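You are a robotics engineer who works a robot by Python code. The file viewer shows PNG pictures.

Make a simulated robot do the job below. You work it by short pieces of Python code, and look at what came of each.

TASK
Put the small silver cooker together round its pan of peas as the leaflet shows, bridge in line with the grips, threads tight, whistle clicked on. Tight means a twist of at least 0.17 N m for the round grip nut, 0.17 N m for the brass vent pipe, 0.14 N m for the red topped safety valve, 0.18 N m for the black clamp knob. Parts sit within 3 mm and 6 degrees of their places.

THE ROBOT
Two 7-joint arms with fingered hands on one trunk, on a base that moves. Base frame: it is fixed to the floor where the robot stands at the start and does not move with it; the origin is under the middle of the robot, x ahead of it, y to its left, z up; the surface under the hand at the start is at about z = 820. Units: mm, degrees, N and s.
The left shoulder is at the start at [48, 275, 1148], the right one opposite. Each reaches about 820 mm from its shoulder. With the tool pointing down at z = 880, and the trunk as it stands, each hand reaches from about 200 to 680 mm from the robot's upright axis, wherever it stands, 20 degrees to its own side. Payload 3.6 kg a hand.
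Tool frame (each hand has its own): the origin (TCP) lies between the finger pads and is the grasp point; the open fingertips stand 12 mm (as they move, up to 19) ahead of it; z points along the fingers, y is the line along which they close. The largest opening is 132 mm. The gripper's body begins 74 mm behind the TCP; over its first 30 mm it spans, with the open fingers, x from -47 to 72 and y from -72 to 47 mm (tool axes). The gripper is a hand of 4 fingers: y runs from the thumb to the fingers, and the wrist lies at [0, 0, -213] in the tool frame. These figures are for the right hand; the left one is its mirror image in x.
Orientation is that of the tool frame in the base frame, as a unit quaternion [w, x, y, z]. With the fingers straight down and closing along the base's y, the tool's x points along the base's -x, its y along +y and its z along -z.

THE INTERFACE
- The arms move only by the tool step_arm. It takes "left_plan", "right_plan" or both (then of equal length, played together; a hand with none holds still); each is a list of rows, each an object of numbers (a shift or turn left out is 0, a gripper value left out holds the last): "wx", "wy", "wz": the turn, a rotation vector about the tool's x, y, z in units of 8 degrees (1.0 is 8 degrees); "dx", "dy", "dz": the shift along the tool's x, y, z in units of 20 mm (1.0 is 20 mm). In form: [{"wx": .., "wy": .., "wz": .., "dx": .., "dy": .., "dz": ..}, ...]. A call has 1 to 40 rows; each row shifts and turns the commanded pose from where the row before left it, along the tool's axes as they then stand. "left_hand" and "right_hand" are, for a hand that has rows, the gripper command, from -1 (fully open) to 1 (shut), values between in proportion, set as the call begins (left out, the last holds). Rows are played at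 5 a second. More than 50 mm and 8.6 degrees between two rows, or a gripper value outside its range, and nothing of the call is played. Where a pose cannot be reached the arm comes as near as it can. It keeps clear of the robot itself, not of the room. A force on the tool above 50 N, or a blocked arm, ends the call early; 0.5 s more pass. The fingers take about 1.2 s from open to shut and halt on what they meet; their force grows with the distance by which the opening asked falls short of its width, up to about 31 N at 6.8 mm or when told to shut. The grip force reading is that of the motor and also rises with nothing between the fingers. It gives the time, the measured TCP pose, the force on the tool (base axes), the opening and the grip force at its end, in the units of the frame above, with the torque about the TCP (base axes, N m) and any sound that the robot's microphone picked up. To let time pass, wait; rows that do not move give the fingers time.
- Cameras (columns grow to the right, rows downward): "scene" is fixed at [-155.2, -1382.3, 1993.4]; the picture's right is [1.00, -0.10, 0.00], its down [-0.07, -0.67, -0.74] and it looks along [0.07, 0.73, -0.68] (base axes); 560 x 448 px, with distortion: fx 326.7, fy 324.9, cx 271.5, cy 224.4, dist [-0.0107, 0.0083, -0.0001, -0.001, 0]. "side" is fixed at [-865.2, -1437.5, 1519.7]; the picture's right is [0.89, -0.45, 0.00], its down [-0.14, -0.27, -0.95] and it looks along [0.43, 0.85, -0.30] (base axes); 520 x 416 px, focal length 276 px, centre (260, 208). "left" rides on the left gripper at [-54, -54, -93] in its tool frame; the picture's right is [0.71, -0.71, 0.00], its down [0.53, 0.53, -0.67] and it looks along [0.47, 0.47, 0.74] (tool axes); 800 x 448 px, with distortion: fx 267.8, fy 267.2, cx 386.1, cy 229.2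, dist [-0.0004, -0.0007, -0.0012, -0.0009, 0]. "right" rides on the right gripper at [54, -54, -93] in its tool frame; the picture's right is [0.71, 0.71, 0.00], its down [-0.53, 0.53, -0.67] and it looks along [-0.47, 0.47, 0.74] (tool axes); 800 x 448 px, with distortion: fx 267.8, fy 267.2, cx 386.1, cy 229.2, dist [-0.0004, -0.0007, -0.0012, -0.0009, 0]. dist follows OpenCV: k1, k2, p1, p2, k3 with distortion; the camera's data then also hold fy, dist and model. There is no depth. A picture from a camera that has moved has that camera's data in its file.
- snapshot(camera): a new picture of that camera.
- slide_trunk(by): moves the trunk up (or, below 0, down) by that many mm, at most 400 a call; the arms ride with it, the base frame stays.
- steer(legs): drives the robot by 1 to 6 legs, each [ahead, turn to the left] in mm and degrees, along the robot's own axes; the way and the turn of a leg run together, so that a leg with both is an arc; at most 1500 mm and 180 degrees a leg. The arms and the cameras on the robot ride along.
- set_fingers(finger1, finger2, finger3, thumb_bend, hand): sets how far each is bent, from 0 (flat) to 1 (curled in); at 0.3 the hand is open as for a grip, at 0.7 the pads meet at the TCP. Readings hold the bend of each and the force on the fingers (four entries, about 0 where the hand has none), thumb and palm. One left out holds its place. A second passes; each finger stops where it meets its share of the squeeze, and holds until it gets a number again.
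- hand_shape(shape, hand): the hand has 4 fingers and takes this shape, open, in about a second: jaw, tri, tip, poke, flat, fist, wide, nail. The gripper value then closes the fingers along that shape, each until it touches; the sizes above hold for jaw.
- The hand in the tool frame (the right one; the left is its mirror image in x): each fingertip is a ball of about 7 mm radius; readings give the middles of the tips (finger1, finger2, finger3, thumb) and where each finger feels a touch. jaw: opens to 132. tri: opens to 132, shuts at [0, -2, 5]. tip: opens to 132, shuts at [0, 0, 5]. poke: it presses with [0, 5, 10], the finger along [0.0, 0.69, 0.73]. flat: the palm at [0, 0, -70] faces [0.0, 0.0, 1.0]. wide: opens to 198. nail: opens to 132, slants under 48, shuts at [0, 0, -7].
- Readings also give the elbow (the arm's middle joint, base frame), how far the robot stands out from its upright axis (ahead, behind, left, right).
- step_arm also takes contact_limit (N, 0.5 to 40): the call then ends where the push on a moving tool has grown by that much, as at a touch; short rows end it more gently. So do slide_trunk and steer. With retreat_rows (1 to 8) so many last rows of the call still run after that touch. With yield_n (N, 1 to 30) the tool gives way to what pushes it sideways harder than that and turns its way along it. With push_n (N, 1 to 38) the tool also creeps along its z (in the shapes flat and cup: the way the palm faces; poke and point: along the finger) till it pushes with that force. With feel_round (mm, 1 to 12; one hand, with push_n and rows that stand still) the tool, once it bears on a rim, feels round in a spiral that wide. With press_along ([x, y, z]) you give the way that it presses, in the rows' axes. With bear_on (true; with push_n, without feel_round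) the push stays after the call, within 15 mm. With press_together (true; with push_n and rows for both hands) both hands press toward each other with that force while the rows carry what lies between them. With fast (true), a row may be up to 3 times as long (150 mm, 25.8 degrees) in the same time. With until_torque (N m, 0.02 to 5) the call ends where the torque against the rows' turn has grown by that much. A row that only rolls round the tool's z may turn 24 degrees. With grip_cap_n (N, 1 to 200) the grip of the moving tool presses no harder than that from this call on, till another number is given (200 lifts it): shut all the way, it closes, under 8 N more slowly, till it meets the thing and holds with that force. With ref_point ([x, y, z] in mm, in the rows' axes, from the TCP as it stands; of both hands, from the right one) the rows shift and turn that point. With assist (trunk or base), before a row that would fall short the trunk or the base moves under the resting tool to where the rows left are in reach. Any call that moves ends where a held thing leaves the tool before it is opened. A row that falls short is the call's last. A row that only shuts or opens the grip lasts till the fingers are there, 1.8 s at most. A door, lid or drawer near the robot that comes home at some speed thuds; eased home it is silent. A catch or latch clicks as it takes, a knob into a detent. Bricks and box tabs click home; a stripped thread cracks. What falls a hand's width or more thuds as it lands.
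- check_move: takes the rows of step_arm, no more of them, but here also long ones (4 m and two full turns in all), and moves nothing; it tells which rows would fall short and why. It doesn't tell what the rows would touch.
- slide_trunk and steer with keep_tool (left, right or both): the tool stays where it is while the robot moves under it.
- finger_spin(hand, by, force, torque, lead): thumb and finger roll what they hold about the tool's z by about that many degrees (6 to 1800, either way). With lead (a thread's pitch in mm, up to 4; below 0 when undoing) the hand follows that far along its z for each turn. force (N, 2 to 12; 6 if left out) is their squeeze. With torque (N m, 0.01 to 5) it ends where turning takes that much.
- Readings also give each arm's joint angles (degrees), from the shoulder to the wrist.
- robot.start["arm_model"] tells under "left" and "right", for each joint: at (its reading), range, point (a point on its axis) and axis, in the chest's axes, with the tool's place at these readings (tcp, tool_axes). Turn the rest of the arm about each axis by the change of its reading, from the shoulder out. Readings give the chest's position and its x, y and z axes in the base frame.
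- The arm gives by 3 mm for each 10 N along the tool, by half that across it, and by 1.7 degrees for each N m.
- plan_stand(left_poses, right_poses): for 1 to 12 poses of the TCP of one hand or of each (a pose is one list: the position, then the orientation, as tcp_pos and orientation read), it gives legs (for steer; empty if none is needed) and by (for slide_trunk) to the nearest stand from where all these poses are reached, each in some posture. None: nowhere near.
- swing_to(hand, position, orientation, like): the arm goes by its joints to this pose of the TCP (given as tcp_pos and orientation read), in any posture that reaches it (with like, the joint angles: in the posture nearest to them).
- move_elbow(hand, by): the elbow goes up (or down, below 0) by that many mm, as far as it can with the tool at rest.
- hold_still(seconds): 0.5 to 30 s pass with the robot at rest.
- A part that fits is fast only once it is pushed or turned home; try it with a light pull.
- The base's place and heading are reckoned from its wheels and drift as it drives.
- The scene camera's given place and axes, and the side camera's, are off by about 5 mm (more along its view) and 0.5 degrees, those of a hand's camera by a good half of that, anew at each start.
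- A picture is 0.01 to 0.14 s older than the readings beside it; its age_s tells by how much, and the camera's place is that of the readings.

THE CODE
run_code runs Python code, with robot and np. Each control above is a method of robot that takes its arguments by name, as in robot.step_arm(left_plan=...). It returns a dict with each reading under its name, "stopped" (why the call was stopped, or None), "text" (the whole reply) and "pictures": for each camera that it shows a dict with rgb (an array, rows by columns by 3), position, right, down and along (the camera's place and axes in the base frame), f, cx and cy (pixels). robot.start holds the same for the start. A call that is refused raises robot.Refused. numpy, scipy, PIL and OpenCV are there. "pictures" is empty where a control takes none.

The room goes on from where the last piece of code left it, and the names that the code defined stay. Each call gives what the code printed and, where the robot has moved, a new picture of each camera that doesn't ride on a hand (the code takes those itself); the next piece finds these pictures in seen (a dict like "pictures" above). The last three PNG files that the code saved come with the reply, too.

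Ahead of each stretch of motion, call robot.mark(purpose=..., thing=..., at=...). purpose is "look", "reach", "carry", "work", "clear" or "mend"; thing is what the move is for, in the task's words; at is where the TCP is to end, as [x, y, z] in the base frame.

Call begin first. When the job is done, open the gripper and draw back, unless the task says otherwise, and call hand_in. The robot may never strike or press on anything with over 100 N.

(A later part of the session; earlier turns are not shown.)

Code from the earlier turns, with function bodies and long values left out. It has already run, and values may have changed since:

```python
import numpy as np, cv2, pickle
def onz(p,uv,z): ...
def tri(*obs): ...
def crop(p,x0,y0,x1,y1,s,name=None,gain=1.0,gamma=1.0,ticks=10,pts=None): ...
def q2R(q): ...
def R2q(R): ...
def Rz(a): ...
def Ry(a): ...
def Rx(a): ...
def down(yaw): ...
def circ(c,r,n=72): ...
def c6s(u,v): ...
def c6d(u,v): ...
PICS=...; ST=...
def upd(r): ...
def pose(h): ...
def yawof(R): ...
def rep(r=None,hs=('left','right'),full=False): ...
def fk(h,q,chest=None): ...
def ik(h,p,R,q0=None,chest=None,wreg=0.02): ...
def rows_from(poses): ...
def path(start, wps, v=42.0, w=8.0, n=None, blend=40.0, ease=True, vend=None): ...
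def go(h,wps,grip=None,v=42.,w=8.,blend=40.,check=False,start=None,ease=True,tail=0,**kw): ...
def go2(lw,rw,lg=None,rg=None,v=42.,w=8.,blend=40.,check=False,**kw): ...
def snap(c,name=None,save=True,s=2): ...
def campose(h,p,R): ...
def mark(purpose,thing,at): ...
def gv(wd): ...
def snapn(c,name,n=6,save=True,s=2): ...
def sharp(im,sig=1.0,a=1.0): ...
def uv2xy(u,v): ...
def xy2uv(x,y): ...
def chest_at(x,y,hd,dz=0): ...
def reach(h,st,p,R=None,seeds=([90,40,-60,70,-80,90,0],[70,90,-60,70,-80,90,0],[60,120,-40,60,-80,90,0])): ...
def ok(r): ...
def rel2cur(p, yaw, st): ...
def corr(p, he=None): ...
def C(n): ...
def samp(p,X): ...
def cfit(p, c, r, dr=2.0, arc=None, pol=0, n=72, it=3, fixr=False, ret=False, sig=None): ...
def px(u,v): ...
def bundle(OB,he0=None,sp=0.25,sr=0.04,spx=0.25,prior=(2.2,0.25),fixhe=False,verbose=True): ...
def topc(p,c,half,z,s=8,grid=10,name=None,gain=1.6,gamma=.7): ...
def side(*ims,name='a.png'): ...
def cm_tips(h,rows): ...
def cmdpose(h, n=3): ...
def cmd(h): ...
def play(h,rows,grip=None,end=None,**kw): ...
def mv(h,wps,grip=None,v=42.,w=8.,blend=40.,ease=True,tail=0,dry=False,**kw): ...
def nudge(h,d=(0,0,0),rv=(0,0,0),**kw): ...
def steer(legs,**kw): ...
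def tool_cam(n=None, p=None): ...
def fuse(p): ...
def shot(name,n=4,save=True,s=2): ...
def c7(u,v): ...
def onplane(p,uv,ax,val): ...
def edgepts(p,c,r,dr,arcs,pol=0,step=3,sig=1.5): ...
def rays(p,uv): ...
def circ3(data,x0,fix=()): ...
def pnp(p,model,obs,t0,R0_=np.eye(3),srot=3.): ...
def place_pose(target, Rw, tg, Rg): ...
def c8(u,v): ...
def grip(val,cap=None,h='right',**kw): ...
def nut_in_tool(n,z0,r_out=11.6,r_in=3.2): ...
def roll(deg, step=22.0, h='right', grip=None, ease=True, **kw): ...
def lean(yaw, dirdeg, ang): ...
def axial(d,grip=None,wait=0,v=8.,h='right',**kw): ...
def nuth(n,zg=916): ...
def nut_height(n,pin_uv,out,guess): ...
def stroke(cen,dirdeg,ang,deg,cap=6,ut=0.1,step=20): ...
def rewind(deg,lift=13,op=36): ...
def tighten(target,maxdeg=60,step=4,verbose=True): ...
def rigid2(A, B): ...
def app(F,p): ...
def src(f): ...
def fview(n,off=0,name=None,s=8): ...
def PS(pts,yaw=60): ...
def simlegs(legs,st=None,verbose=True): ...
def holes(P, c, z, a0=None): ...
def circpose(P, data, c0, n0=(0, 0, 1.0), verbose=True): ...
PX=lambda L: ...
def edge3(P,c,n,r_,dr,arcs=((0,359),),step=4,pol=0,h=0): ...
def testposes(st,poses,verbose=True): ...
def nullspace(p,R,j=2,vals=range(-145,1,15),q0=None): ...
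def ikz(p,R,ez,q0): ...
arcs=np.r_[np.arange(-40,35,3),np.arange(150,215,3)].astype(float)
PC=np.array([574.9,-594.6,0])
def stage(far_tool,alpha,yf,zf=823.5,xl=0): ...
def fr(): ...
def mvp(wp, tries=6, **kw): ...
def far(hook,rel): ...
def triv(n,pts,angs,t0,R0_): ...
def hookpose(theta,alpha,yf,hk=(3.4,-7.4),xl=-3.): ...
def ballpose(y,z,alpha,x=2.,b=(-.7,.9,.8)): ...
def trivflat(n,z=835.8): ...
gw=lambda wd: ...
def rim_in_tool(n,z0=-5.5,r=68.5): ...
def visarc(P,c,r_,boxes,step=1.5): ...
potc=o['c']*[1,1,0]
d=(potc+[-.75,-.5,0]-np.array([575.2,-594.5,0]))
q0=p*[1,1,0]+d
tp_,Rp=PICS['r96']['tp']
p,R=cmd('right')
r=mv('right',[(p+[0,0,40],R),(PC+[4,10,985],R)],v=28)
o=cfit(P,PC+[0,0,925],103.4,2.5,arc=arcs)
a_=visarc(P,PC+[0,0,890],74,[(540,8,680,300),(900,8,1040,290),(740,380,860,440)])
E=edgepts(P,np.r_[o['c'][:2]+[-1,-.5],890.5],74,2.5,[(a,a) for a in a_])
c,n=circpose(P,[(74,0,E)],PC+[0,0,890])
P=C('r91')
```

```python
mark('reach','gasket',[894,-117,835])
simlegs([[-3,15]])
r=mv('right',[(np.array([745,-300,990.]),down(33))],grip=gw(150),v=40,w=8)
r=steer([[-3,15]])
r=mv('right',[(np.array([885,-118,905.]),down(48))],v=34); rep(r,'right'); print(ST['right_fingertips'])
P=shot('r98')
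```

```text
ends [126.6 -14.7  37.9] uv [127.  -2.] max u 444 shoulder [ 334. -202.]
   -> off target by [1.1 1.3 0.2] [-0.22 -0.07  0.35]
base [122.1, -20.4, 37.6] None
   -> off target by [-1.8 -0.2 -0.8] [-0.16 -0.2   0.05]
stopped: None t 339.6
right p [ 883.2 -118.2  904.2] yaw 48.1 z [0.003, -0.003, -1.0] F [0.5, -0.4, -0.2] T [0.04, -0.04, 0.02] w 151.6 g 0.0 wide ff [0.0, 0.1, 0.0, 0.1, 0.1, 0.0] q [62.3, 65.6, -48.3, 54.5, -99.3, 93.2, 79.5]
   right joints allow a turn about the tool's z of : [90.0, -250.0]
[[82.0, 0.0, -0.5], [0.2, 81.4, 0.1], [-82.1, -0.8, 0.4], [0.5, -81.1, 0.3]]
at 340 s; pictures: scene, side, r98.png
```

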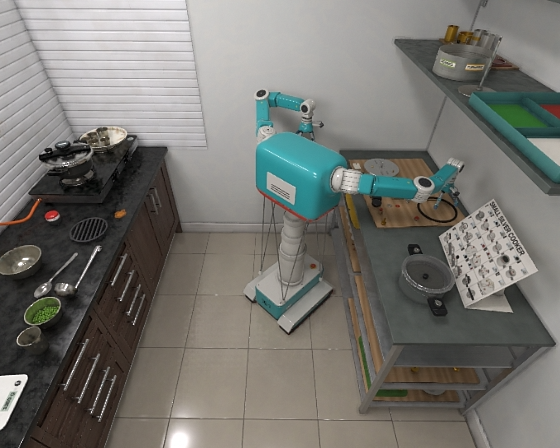

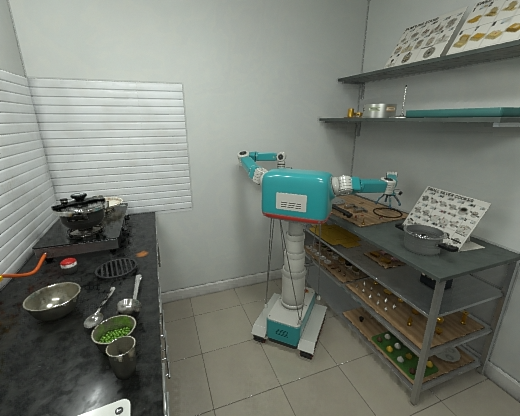

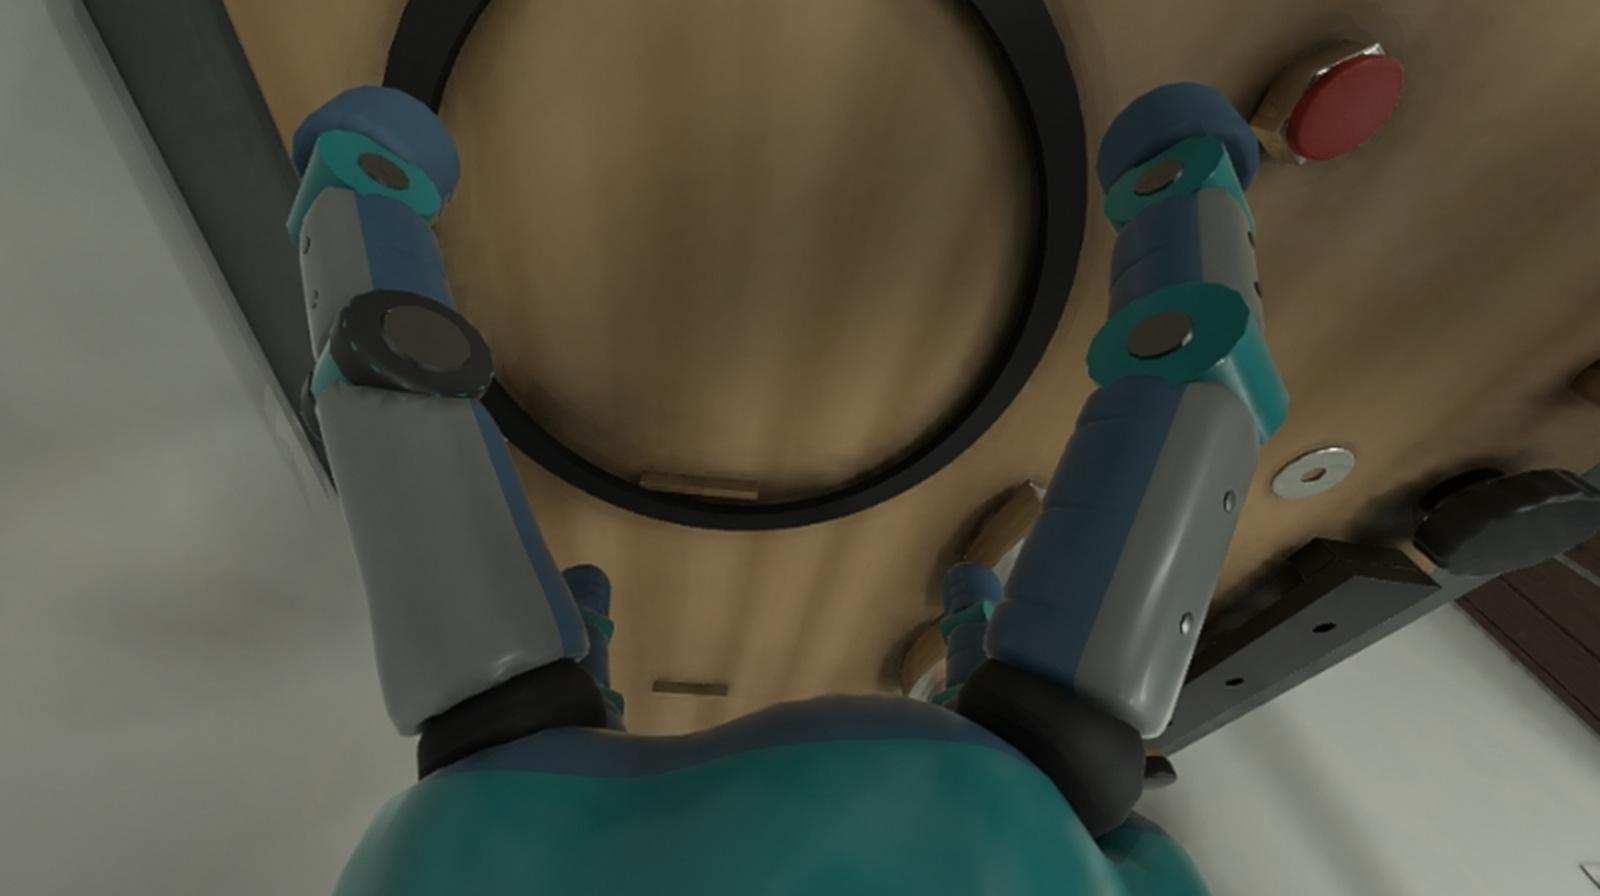

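```python
P=C('r98'); G0=np.array([894,-118,836.])
bx=[(380,8,500,80),(960,8,1095,400),(500,440,630,530),(770,400,1020,540)]
for z in (834,836,838):
    G0[2]=z; o=cfit(P,G0,104.5,4,arc=visarc(P,G0,104.5,bx),pol=1); print(z,'outer',o)
c=o['c'].copy(); c[2]=836; c=cfit(P,c,104.5,4,arc=visarc(P,c,104.5,bx),pol=1)['c']
topc(P,c,115,836,s=5,grid=10,name='a.png',gain=3,gamma=.7)
# radial brightness profile on the right side
for a in (180,150,120):
    rs=np.arange(84,110,1.); X=c+rs[:,None]*[np.cos(np.radians(a)),np.sin(np.radians(a)),0]; print(a,np.round(samp(P,X).mean(1)).astype(int))
print(rs)
```

```text
834 outer {'c': array([ 897.07, -113.  ,  834.  ]), 'r': 108.76968689878157, 'med': 0.25004415579478234, 'n': 108, 'uv': array([366.35, 156.26])}
836 outer {'c': array([ 897.  , -114.03,  836.  ]), 'r': 107.45844276154108, 'med': 0.27178645299595416, 'n': 110, 'uv': array([366.26, 156.23])}
838 outer {'c': array([ 897.09, -115.15,  838.  ]), 'r': 106.31434938748703, 'med': 0.23071805089369946, 'n': 104, 'uv': array([365.94, 156.05])}
180 [57 53 49 43 36 29 20 14  9  8  4  4  5 16 23 22 22 22 22 22 23 23 22 31 57 61]
150 [64 58 47 34 29 24 20 15 11  5  5  5  8 21 28 28 28 27 27 28 28 27 26 41 70 80]
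120 [57 54 50 43 34 30 28 24 12  8  7  8  9 14 21 23 24 25 24 24 25 25 23 28 45 72]
[ 84.  85.  86.  87.  88.  89.  90.  91.  92.  93.  94.  95.  96.  97.  98.  99. 100. 101. 102. 103. 104. 105. 106. 107. 108. 109.]
at 340 s; pictures: a.png
```

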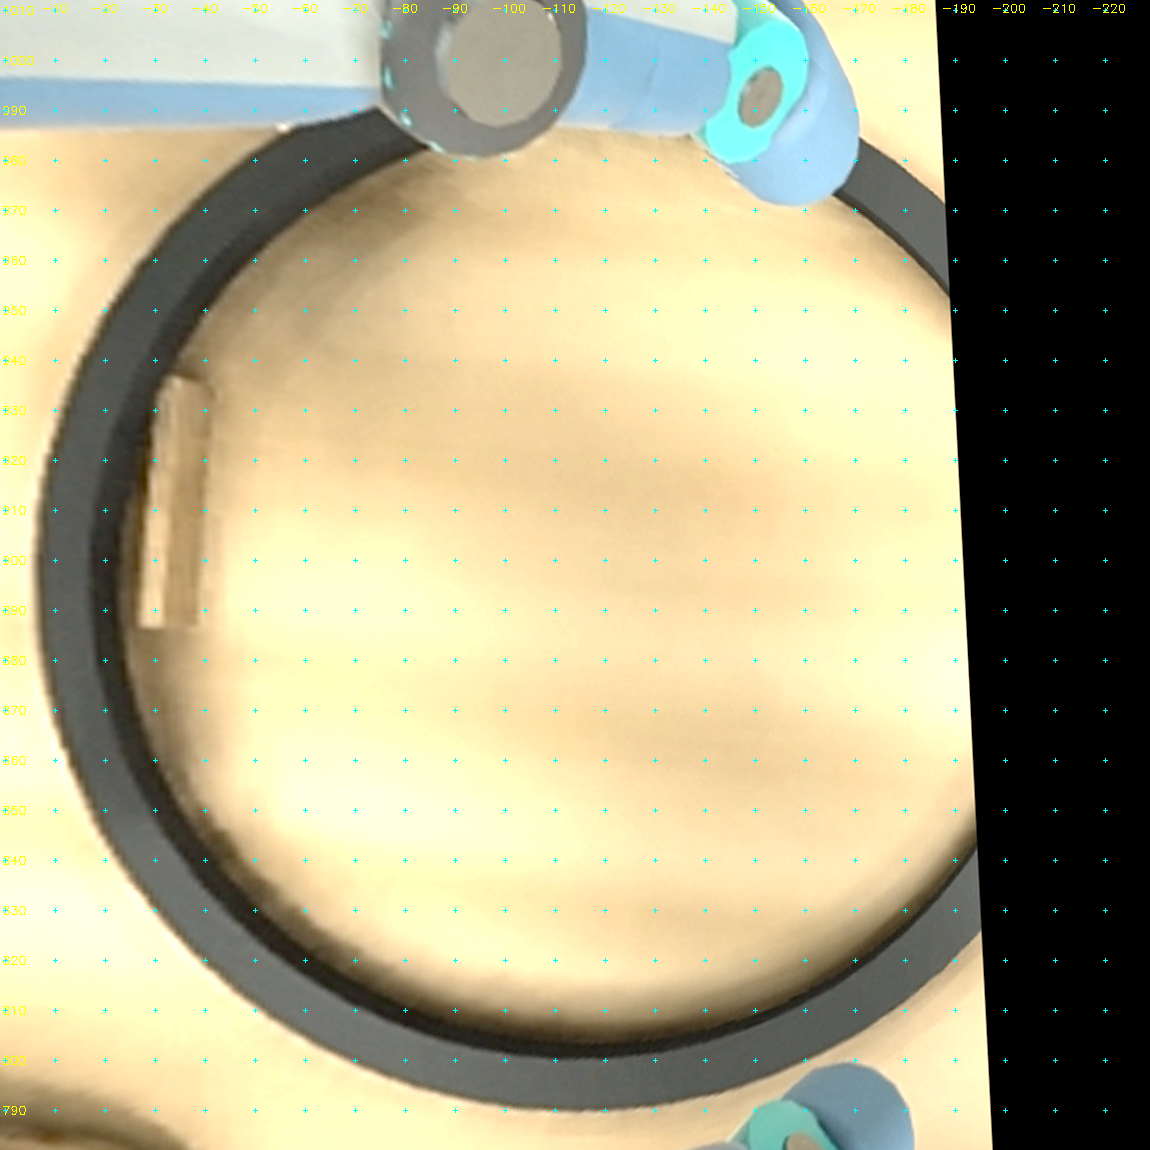

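```python
BX={'r81':[(440,170,840,470)],'r82':[(470,8,560,380),(960,8,1080,400)],'r91':[(170,8,760,240)],'r98':bx,'r94':[(90,8,440,300)],'r83':[(370,8,520,70),(1040,8,1200,70)]}
for n in ('r81','r82','r91','r98'):
    P=C(n); out=[]
    for z in (835,840,845):
        c=np.array([896,-117,z]) if n!='r91' else np.array([897,-122,z])
        for k in range(2):
            o=cfit(P,c,105,7 if k==0 else 3,arc=visarc(P,c,105,BX[n]),pol=1) if k==0 else cfit(P,o['c'],o['r'],2.5,arc=visarc(P,o['c'],o['r'],BX[n]),pol=1)
        out.append(np.round(np.r_[o['c'],o['r'],o['med']],1))
    print(n,np.round(P['position'][2]),*out)
```

```text
r81 1109.0 [ 896.1 -115.8  835.   105.6    0.6] [ 893.3 -117.5  840.   103.8    0.5] [ 888.6 -121.   845.   100.9    0.5]
r82 1044.0 [ 895.6 -114.5  835.   106.     0.2] [ 894.4 -116.2  840.   103.5    0.2] [ 893.2 -117.9  845.   100.9    0.2]
r91 1094.0 [ 896.1 -124.4  835.   104.7    0.2] [ 894.4 -123.   840.   102.7    0.2] [ 892.6 -121.5  845.   100.7    0.2]
r98 998.0 [ 897.3 -113.7  835.   108.4    0.2] [ 897.  -116.2  840.   105.     0.2] [ 896.7 -118.7  845.   101.7    0.2]
at 340 s; pictures: none, as the robot has not moved
```

```python
r=mv('right',[(np.array([897.,-119.7,868.]),down(48))],grip=gw(142),v=14); rep(r,'right'); print(ST['right_fingertips'])
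P=shot('r99')
```

```text
-> off target by [-0.1  0.8  1. ] [-0.21 -0.09  0.05]
stopped: None t 340.8
right p [ 896.9 -118.9  869. ] yaw 48.1 z [0.002, -0.004, -1.0] F [-0.1, 0.1, -0.1] T [-0.03, 0.01, 0.05] w 135.4 g 0.0 wide ff [0.1, 0.0, 0.1, 0.0, 0.1, 0.1] q [62.3, 61.0, -49.7, 45.2, -100.8, 89.1, 74.4]
   right joints allow a turn about the tool's z of : [100.0, -240.0]
[[76.9, 0.5, 3.7], [0.0, 76.4, 2.7], [-77.1, 1.0, 3.6], [0.2, -77.0, 3.0]]
at 341 s; pictures: scene, side, r99.png
```

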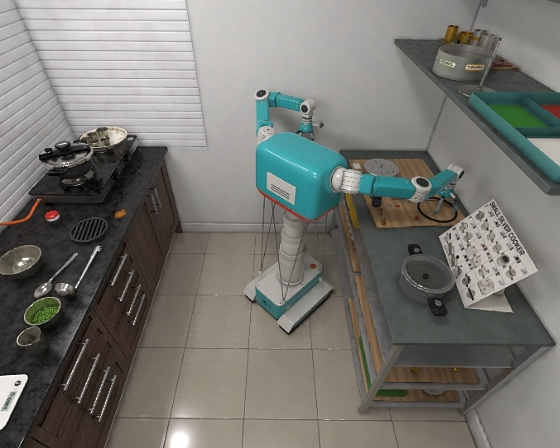

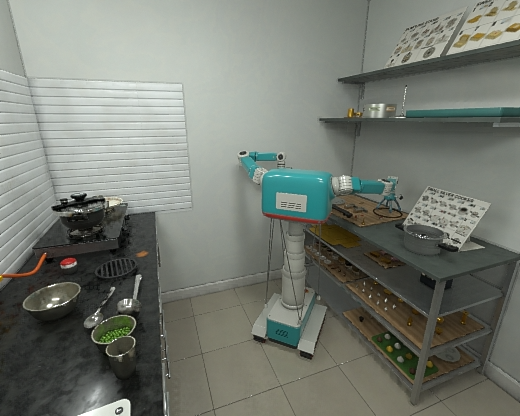

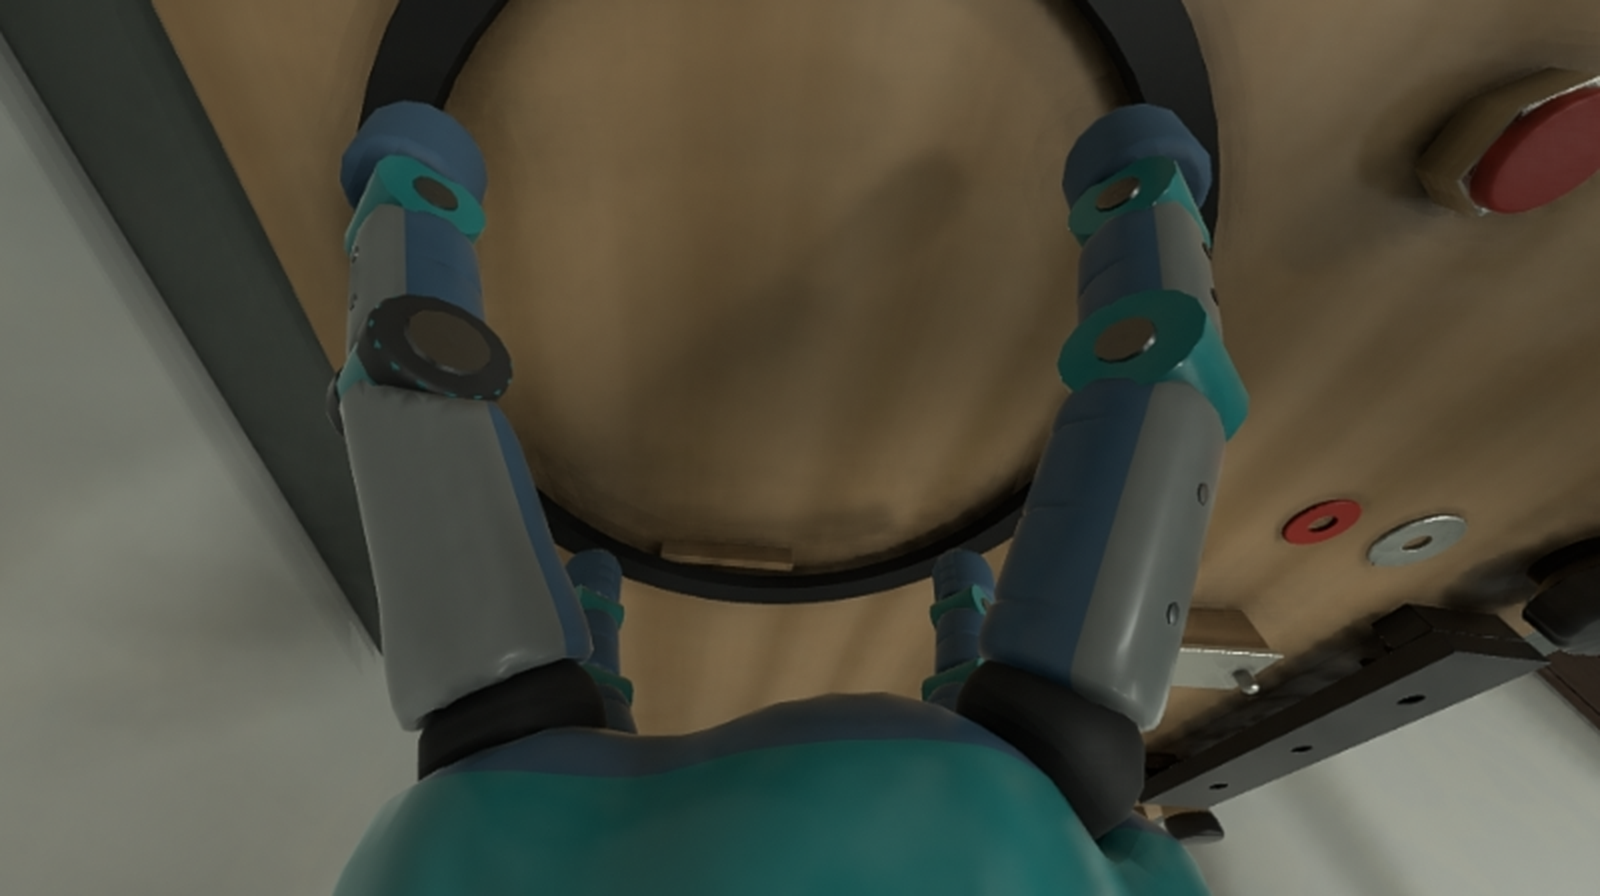

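```python
BX['r99']=[(350,8,420,95),(1170,8,1230,100),(630,570,925,620)]
for n in ('r98','r99'):
    P=C(n); out=[]
    for z in (835,840,845):
        o=dict(c=np.array([897,-117.,z]),r=105+(840-z)*.7)
        for dr in (6,2.5): o=cfit(P,o['c'],o['r'],dr,arc=visarc(P,o['c'],o['r'],BX[n],.7),pol=1)
        out.append(np.round(np.r_[o['c'],o['r'],o['med']],1))
    print(n,np.round(P['position'][2]),*out)
# the wooden rail's corners tell the board's height here
print(tri((C('r98'),px(641,472)),(C('r99'),px(662,540))),tri((C('r98'),px(1313,473)),(C('r99'),px(1417,541))))
side(crop(C('r99'),300,255,480,315,8,gain=3,gamma=.7),name='a.png')
```

```text
r98 998.0 [ 897.1 -113.6  835.   108.1    0.2] [ 896.8 -116.1  840.   104.8    0.2] [ 896.5 -118.6  845.   101.5    0.2]
r99 963.0 [ 894.9 -116.8  835.   105.5    0.2] [ 896.3 -113.8  840.   106.5    0.2] [ 896.4 -117.1  845.   102.1    0.2]
(array([935.46, -40.  , 835.37]), [0.04, 0.04]) (array([658.1 , -55.39, 837.23]), [0.05, 0.05])
at 341 s; pictures: a.png
```

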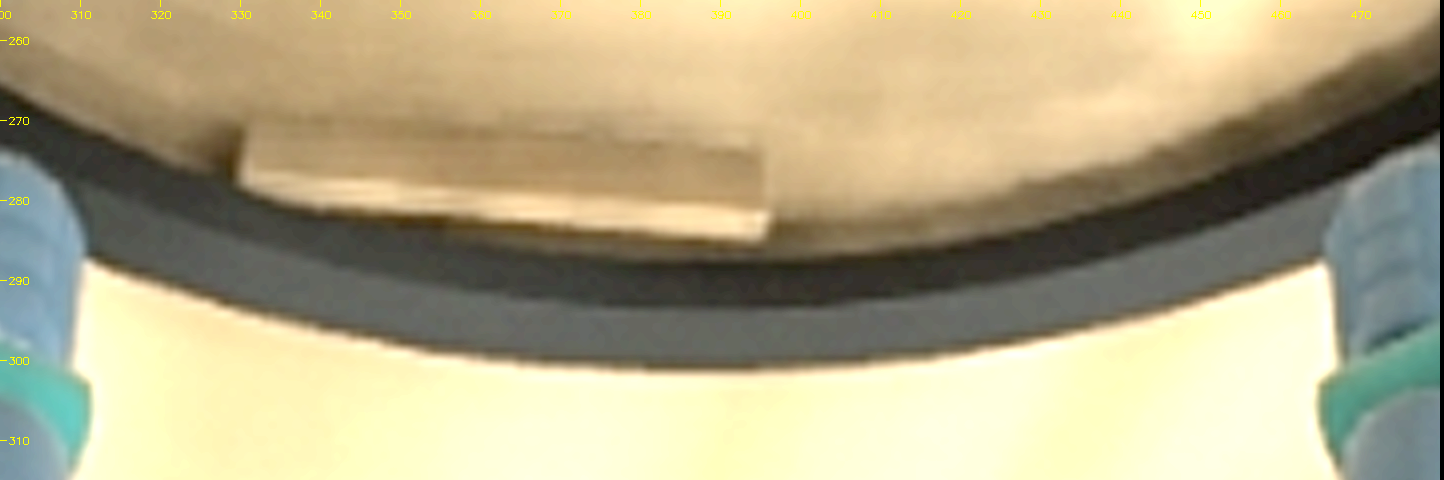

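```python
def E_(n,c,r_,dr,boxes,pol): 
    P=C(n); return (P,edgepts(P,c,r_,dr,[(a,a) for a in visarc(P,c,r_,boxes,1.)],pol=pol))
x=np.array([894.,-117,842,102.5])
for it in range(2):
    d=[E_('r81',x[:3],x[3],4,[(440,250,500,440),(735,330,840,500)],1),E_('r82',x[:3],x[3],4,[(470,8,590,400),(920,8,1080,430)],1),E_('r83',x[:3],x[3],4,[(370,6,430,75),(1130,6,1190,75)],1)]
    x,e_=circ3(d,x); print([len(q[1]) for q in d],x,e_)
for n,b_ in (('r83',[(370,6,430,75),(1130,6,1190,75)]),('r82',[(470,8,590,400),(920,8,1080,430)])):
    for z in (836,842,847): print(n,z,circ3([E_(n,x[:3],x[3],4,b_,1)],[x[0],x[1],z,x[3]],fix=(2,)) if n!='r83' else circ3([E_(n,x[:3],x[3],4,b_,1)],[893.9,-117.5,z,x[3]],fix=(1,2)))
P=PICS['leaf1']; crop(P,640,20,800,130,8,'a.png',gain=2.2,gamma=.7)
crop(C('r40'),150,230,380,400,6,'b.png',gain=2,gamma=.7)
```

```text
[152, 178, 14] [ 894.43 -116.23  841.09  103.13] 0.23177530893850218
[152, 178, 13] [ 894.43 -116.21  841.11  103.12] 0.23462945570030058
r83 836 (array([ 893.06, -117.5 ,  836.  ,  103.53]), 0.06575541556749442)
r83 842 (array([ 893.03, -117.5 ,  842.  ,  101.29]), 0.0453992212170391)
r83 847 (array([ 893.02, -117.5 ,  847.  ,   99.47]), 0.06893930764313438)
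r82 836 (array([ 895.63, -114.42,  836.  ,  105.62]), 0.1811212916993057)
r82 842 (array([ 894.17, -116.46,  842.  ,  102.57]), 0.17567555539076096)
r82 847 (array([ 892.95, -118.15,  847.  ,  100.03]), 0.1711407105628595)
at 341 s; pictures: a.png, b.png
```

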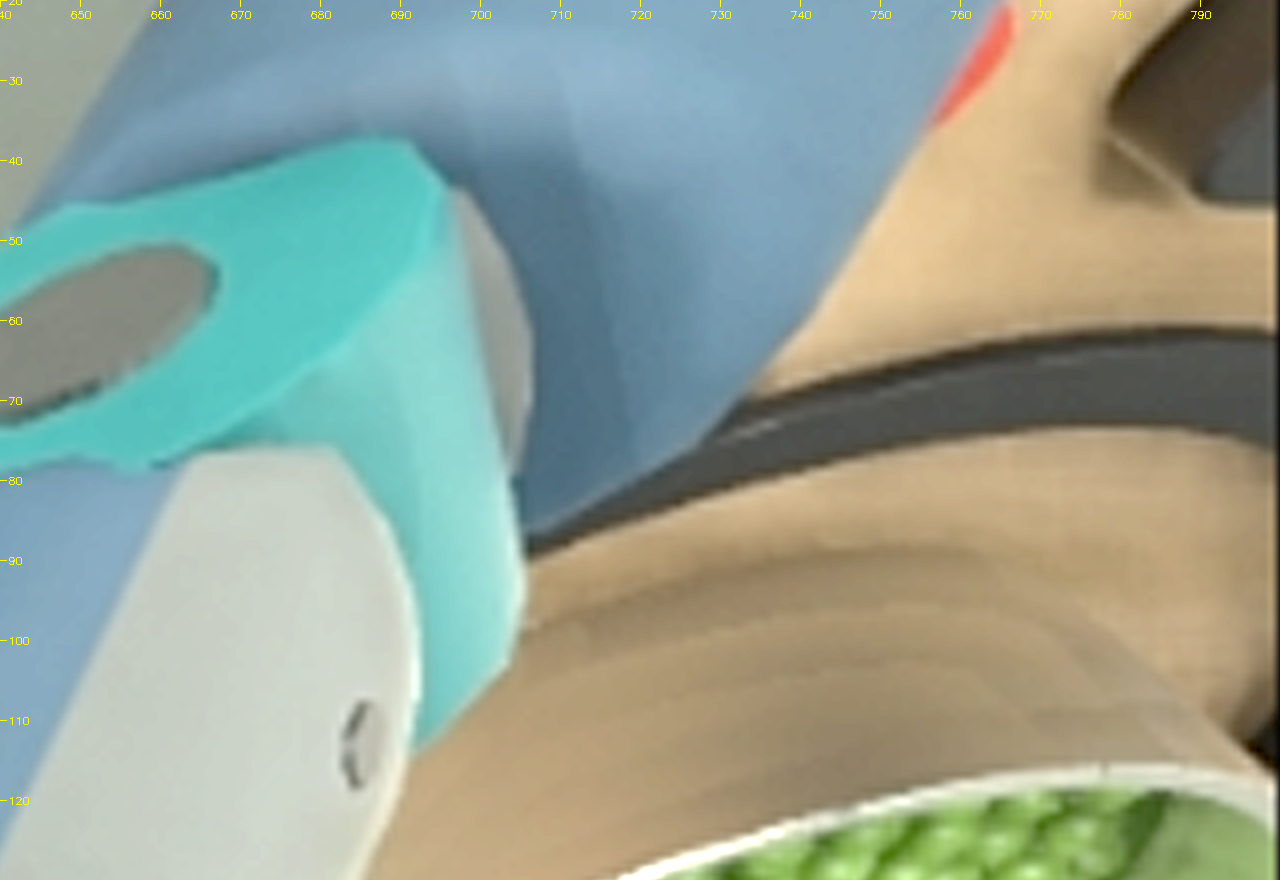

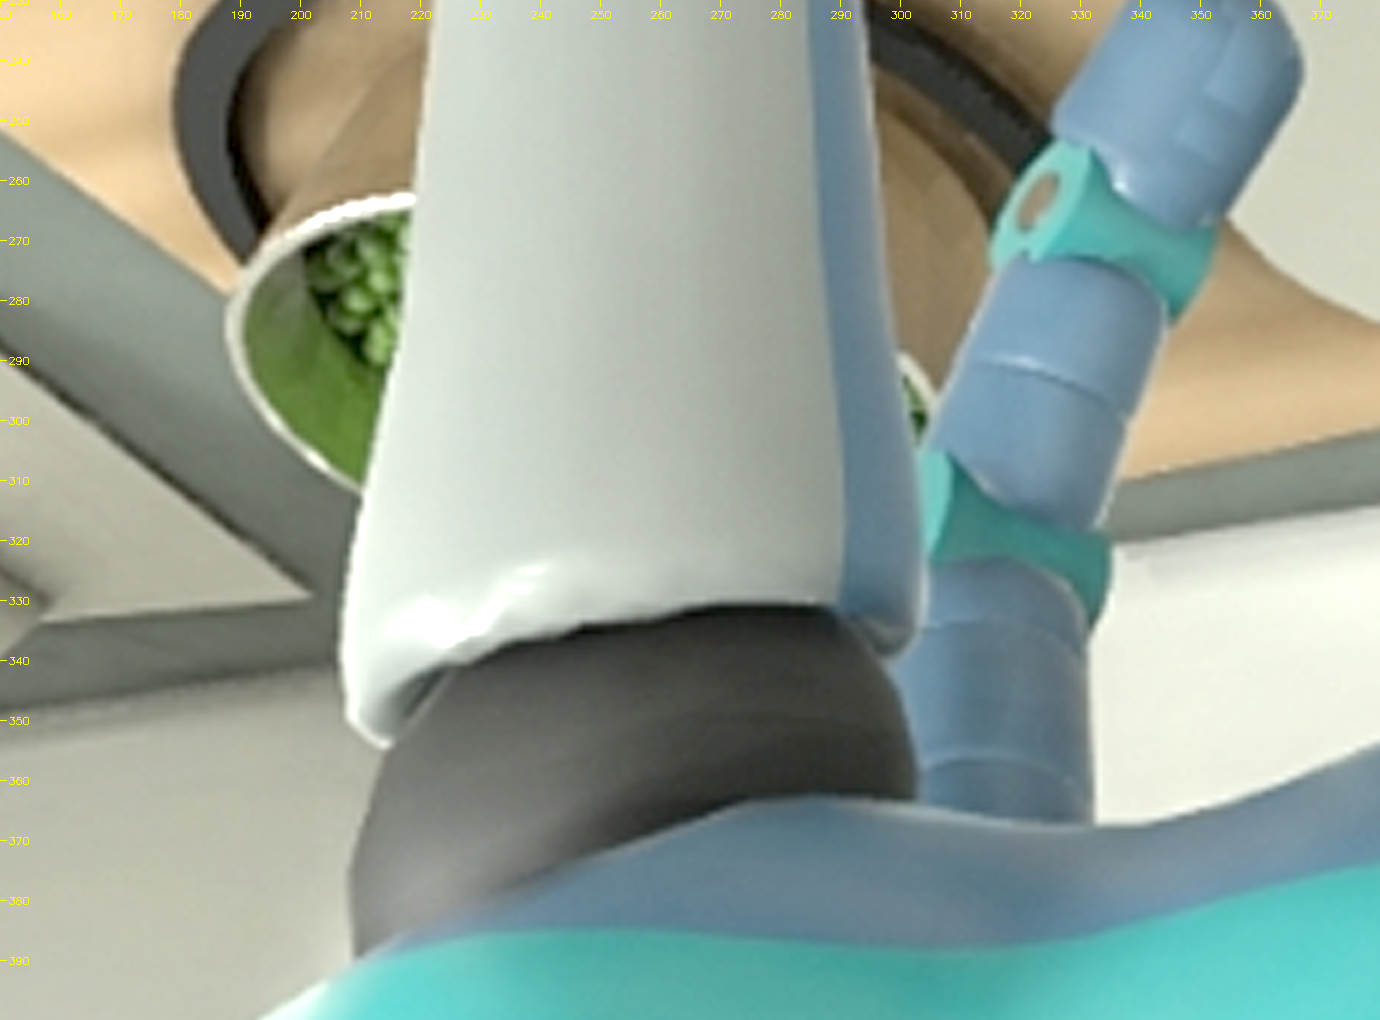

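```python
r=mv('right',[(np.array([896.6,-117.6,841.5]),down(48))],grip=gw(148),v=5,contact_limit=2.5); rep(r,'right'); print(ST['right_fingertips'])
mark('work','gasket',[896.6,-117.6,841.5])
r=play('right',[dict(dx=0.)]*2,gw(157),cmd('right')); rep(r,'right'); print(ST['right_fingertips'])
P=shot('r100')
```

```text
-> off target by [ 0.6 -0.7  0.4] [-0.16 -0.2   0.05]
stopped: None t 342.8
right p [ 897.2 -118.3  841.9] yaw 48.1 z [0.003, -0.003, -1.0] F [0.1, 1.2, -0.5] T [0.0, 0.01, 0.0] w 147.9 g 0.0 wide ff [0.0, 0.0, 0.0, 0.0, 0.1, 0.0] q [60.6, 59.2, -50.2, 43.6, -101.1, 86.3, 73.8]
   right joints allow a turn about the tool's z of : [100.0, -240.0]
[[79.2, -0.5, 1.0], [0.4, 81.4, 1.2], [-80.4, -0.4, 1.5], [0.1, -80.4, -0.1]]
stopped: None t 343.8
right p [ 897.3 -118.   841.8] yaw 48.1 z [0.003, -0.003, -1.0] F [0.9, 0.0, -0.5] T [0.0, 0.02, 0.02] w 155.8 g 0.3 wide ff [0.0, 0.1, 0.3, 0.0, 0.0, 0.1] q [60.6, 59.1, -50.2, 43.5, -101.1, 86.3, 73.7]
   left_mean force : [-0.13, 0.32, 0.24]
   right_mean force : [-0.07, 0.05, -0.07]
   right joints allow a turn about the tool's z of : [100.0, -240.0]
[[84.2, -1.3, -1.5], [0.3, 86.5, -2.0], [-84.9, -0.2, -1.9], [0.3, -86.3, -2.8]]
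at 344 s; pictures: scene, side, r100.png
```

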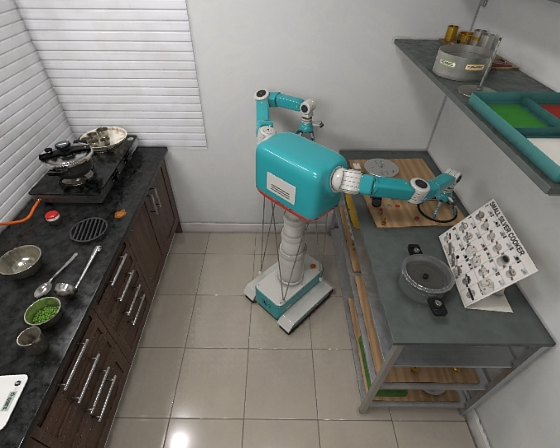

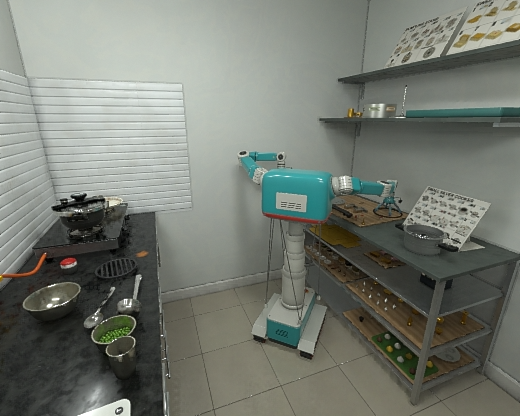

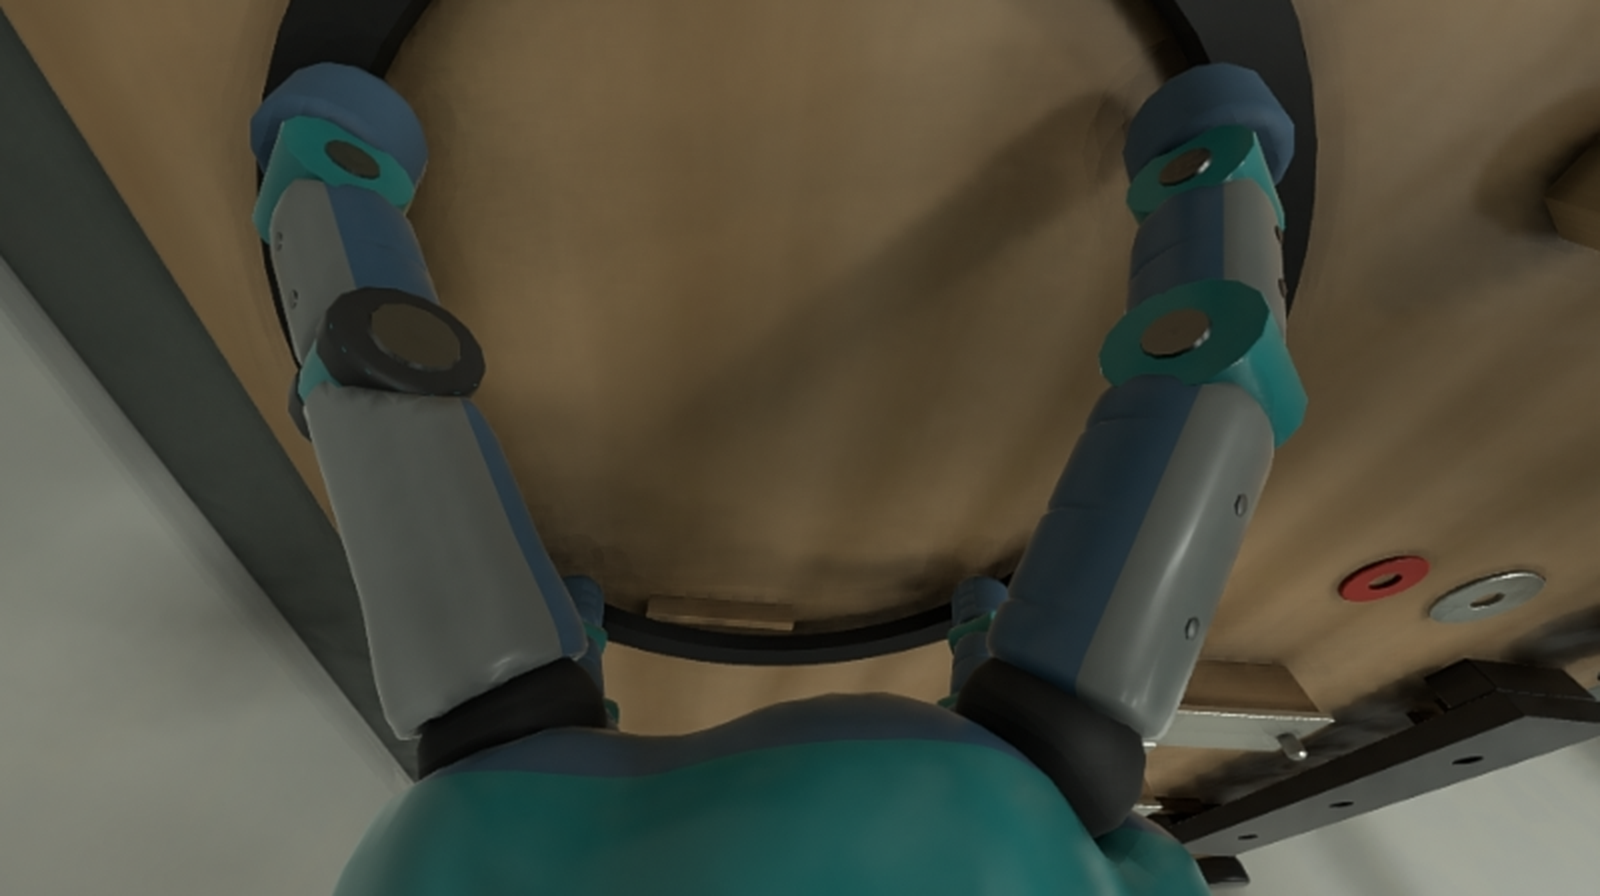

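```python
BX['r100']=[(255,8,310,80),(1280,8,1330,300),(615,630,945,680)]
for n in ('r98','r99','r100'):
    P=C(n); out=[]
    for z in (838,841,844,847):
        o=dict(c=np.array([896.5,-117.,z]),r=101.8+(845-z)*.9)
        for dr in (5,2.5): o=cfit(P,o['c'],o['r'],dr,arc=visarc(P,o['c'],o['r'],BX[n],.7),pol=1)
        out.append(np.round(np.r_[o['c'],o['r'],o['med']],1))
    print(n,np.round(P['position'][2],1),*out)
print(tri((C('r98'),px(641,472)),(C('r100'),px(650,597))),tri((C('r98'),px(1313,473)),(C('r100'),px(1487,597))))
for n,uv in (('r98',(1313,473)),('r99',(1417,541)),('r100',(1487,597))): print(onz(C(n),px(*uv),832))
side(crop(C('r100'),300,285,480,345,8,gain=3,gamma=.7),name='a.png')
```

```text
r98 997.9 [ 896.9 -115.1  838.   106.1    0.2] [ 896.7 -116.6  841.   104.2    0.2] [ 896.5 -118.1  844.   102.2    0.2] [ 896.3 -119.6  847.   100.2    0.2]
r99 963.2 [ 896.5 -112.6  838.   108.4    0.2] [ 896.3 -114.4  841.   105.6    0.2] [ 896.4 -116.4  844.   103.     0.2] [ 897.  -117.1  847.    99.1    0.2]
r100 936.3 [ 898.8 -111.8  838.   109.1    0.3] [ 899.  -114.4  841.   105.8    0.2] [ 899.5 -117.2  844.   102.7    0.2] [ 899.6 -119.7  847.    99.4    0.2]
(array([936.49, -36.61, 831.81]), [0.02, 0.02]) (array([650.3 , -50.77, 831.8 ]), [0.17, 0.17])
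[650.64 -50.77 832.  ]
[647.98 -49.56 832.  ]
[650.76 -51.23 832.  ]
at 344 s; pictures: a.png
```

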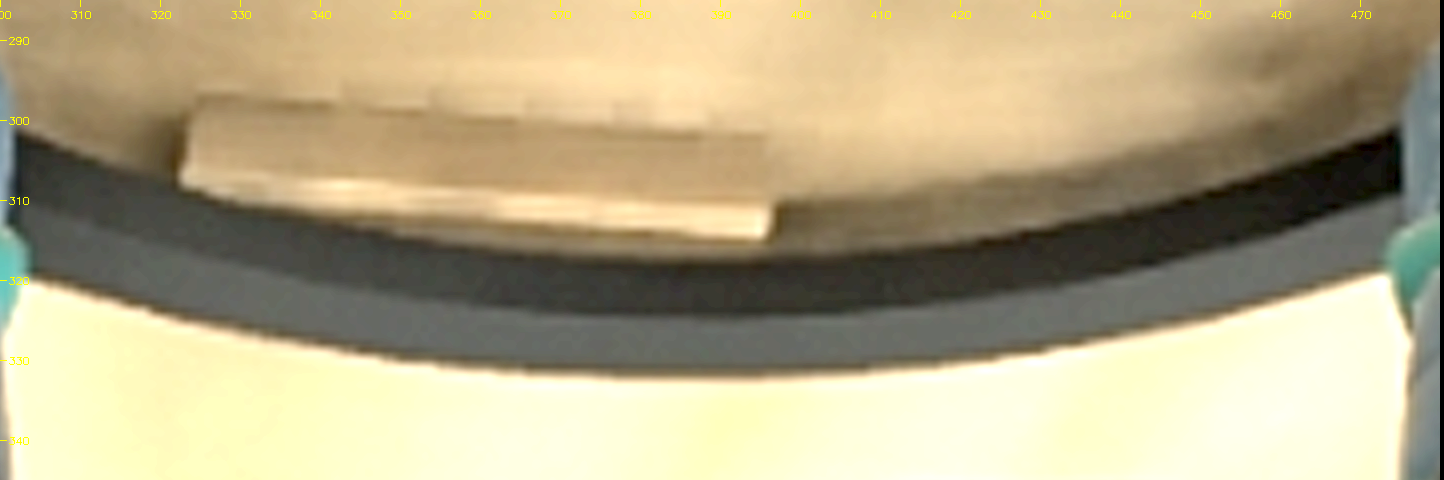

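```python
p,R=cmd('right'); e1=(p+[1.2,0,-1.0],R)
r=play('right',rows_from([(p,R),e1])+[dict(dx=0.)]*2,gw(163),e1); rep(r,'right'); print(ST['right_fingertips'])
```

```text
stopped: None t 344.5
right p [ 897.8 -116.8  841. ] yaw 48.1 z [0.003, -0.003, -1.0] F [0.0, 0.5, 0.3] T [-0.02, 0.01, 0.01] w 161.4 g 0.1 wide ff [0.0, 0.1, 0.0, 0.0, 0.0, 0.1] q [60.7, 58.8, -50.3, 42.9, -101.2, 86.2, 73.5]
   left_mean force : [-0.25, 0.15, 0.71]
   right_mean force : [0.37, -0.18, -0.33]
   right joints allow a turn about the tool's z of : [100.0, -240.0]
[[89.0, -0.1, -3.6], [-0.3, 88.1, -4.3], [-87.2, 0.3, -3.7], [0.5, -87.4, -5.0]]
at 345 s; pictures: scene, side
```

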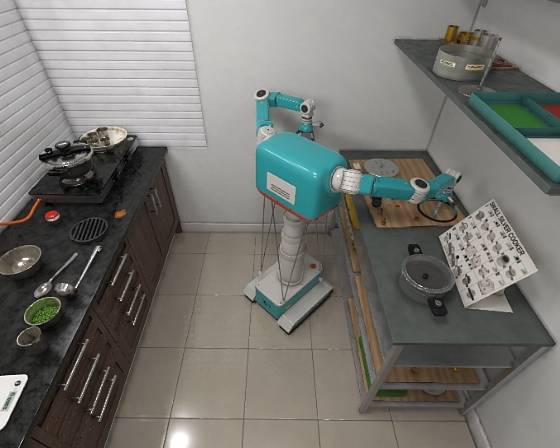

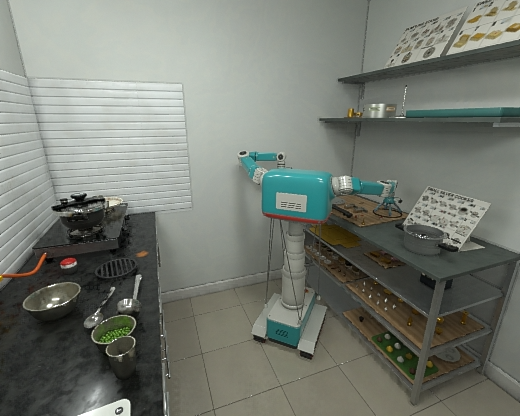

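```python
P=shot('r101')
BX['r101']=[(235,8,310,70),(1280,8,1340,300),(615,630,945,680)]
out=[]
for z in (838,841,844,847):
    o=dict(c=np.array([897.5,-117.,z]),r=101.8+(845-z)*1.05)
    for dr in (4,2.5): o=cfit(P,o['c'],o['r'],dr,arc=visarc(P,o['c'],o['r'],BX['r101'],.7),pol=1)
    out.append(np.round(np.r_[o['c'],o['r'],o['med']],1))
print(*out)
side(crop(P,265,270,335,340,10,gain=2.5,gamma=.7),crop(P,455,270,525,340,10,gain=2.5,gamma=.7),name='a.png')
```

```text
[ 900.8 -117.1  838.   107.7    0.5] [ 899.6 -117.4  841.   102.1    0.4] [ 897.8 -113.4  844.   101.1    0.5] [ 898.  -115.8  847.    98.     0.6]
at 345 s; pictures: r101.png, a.png
```

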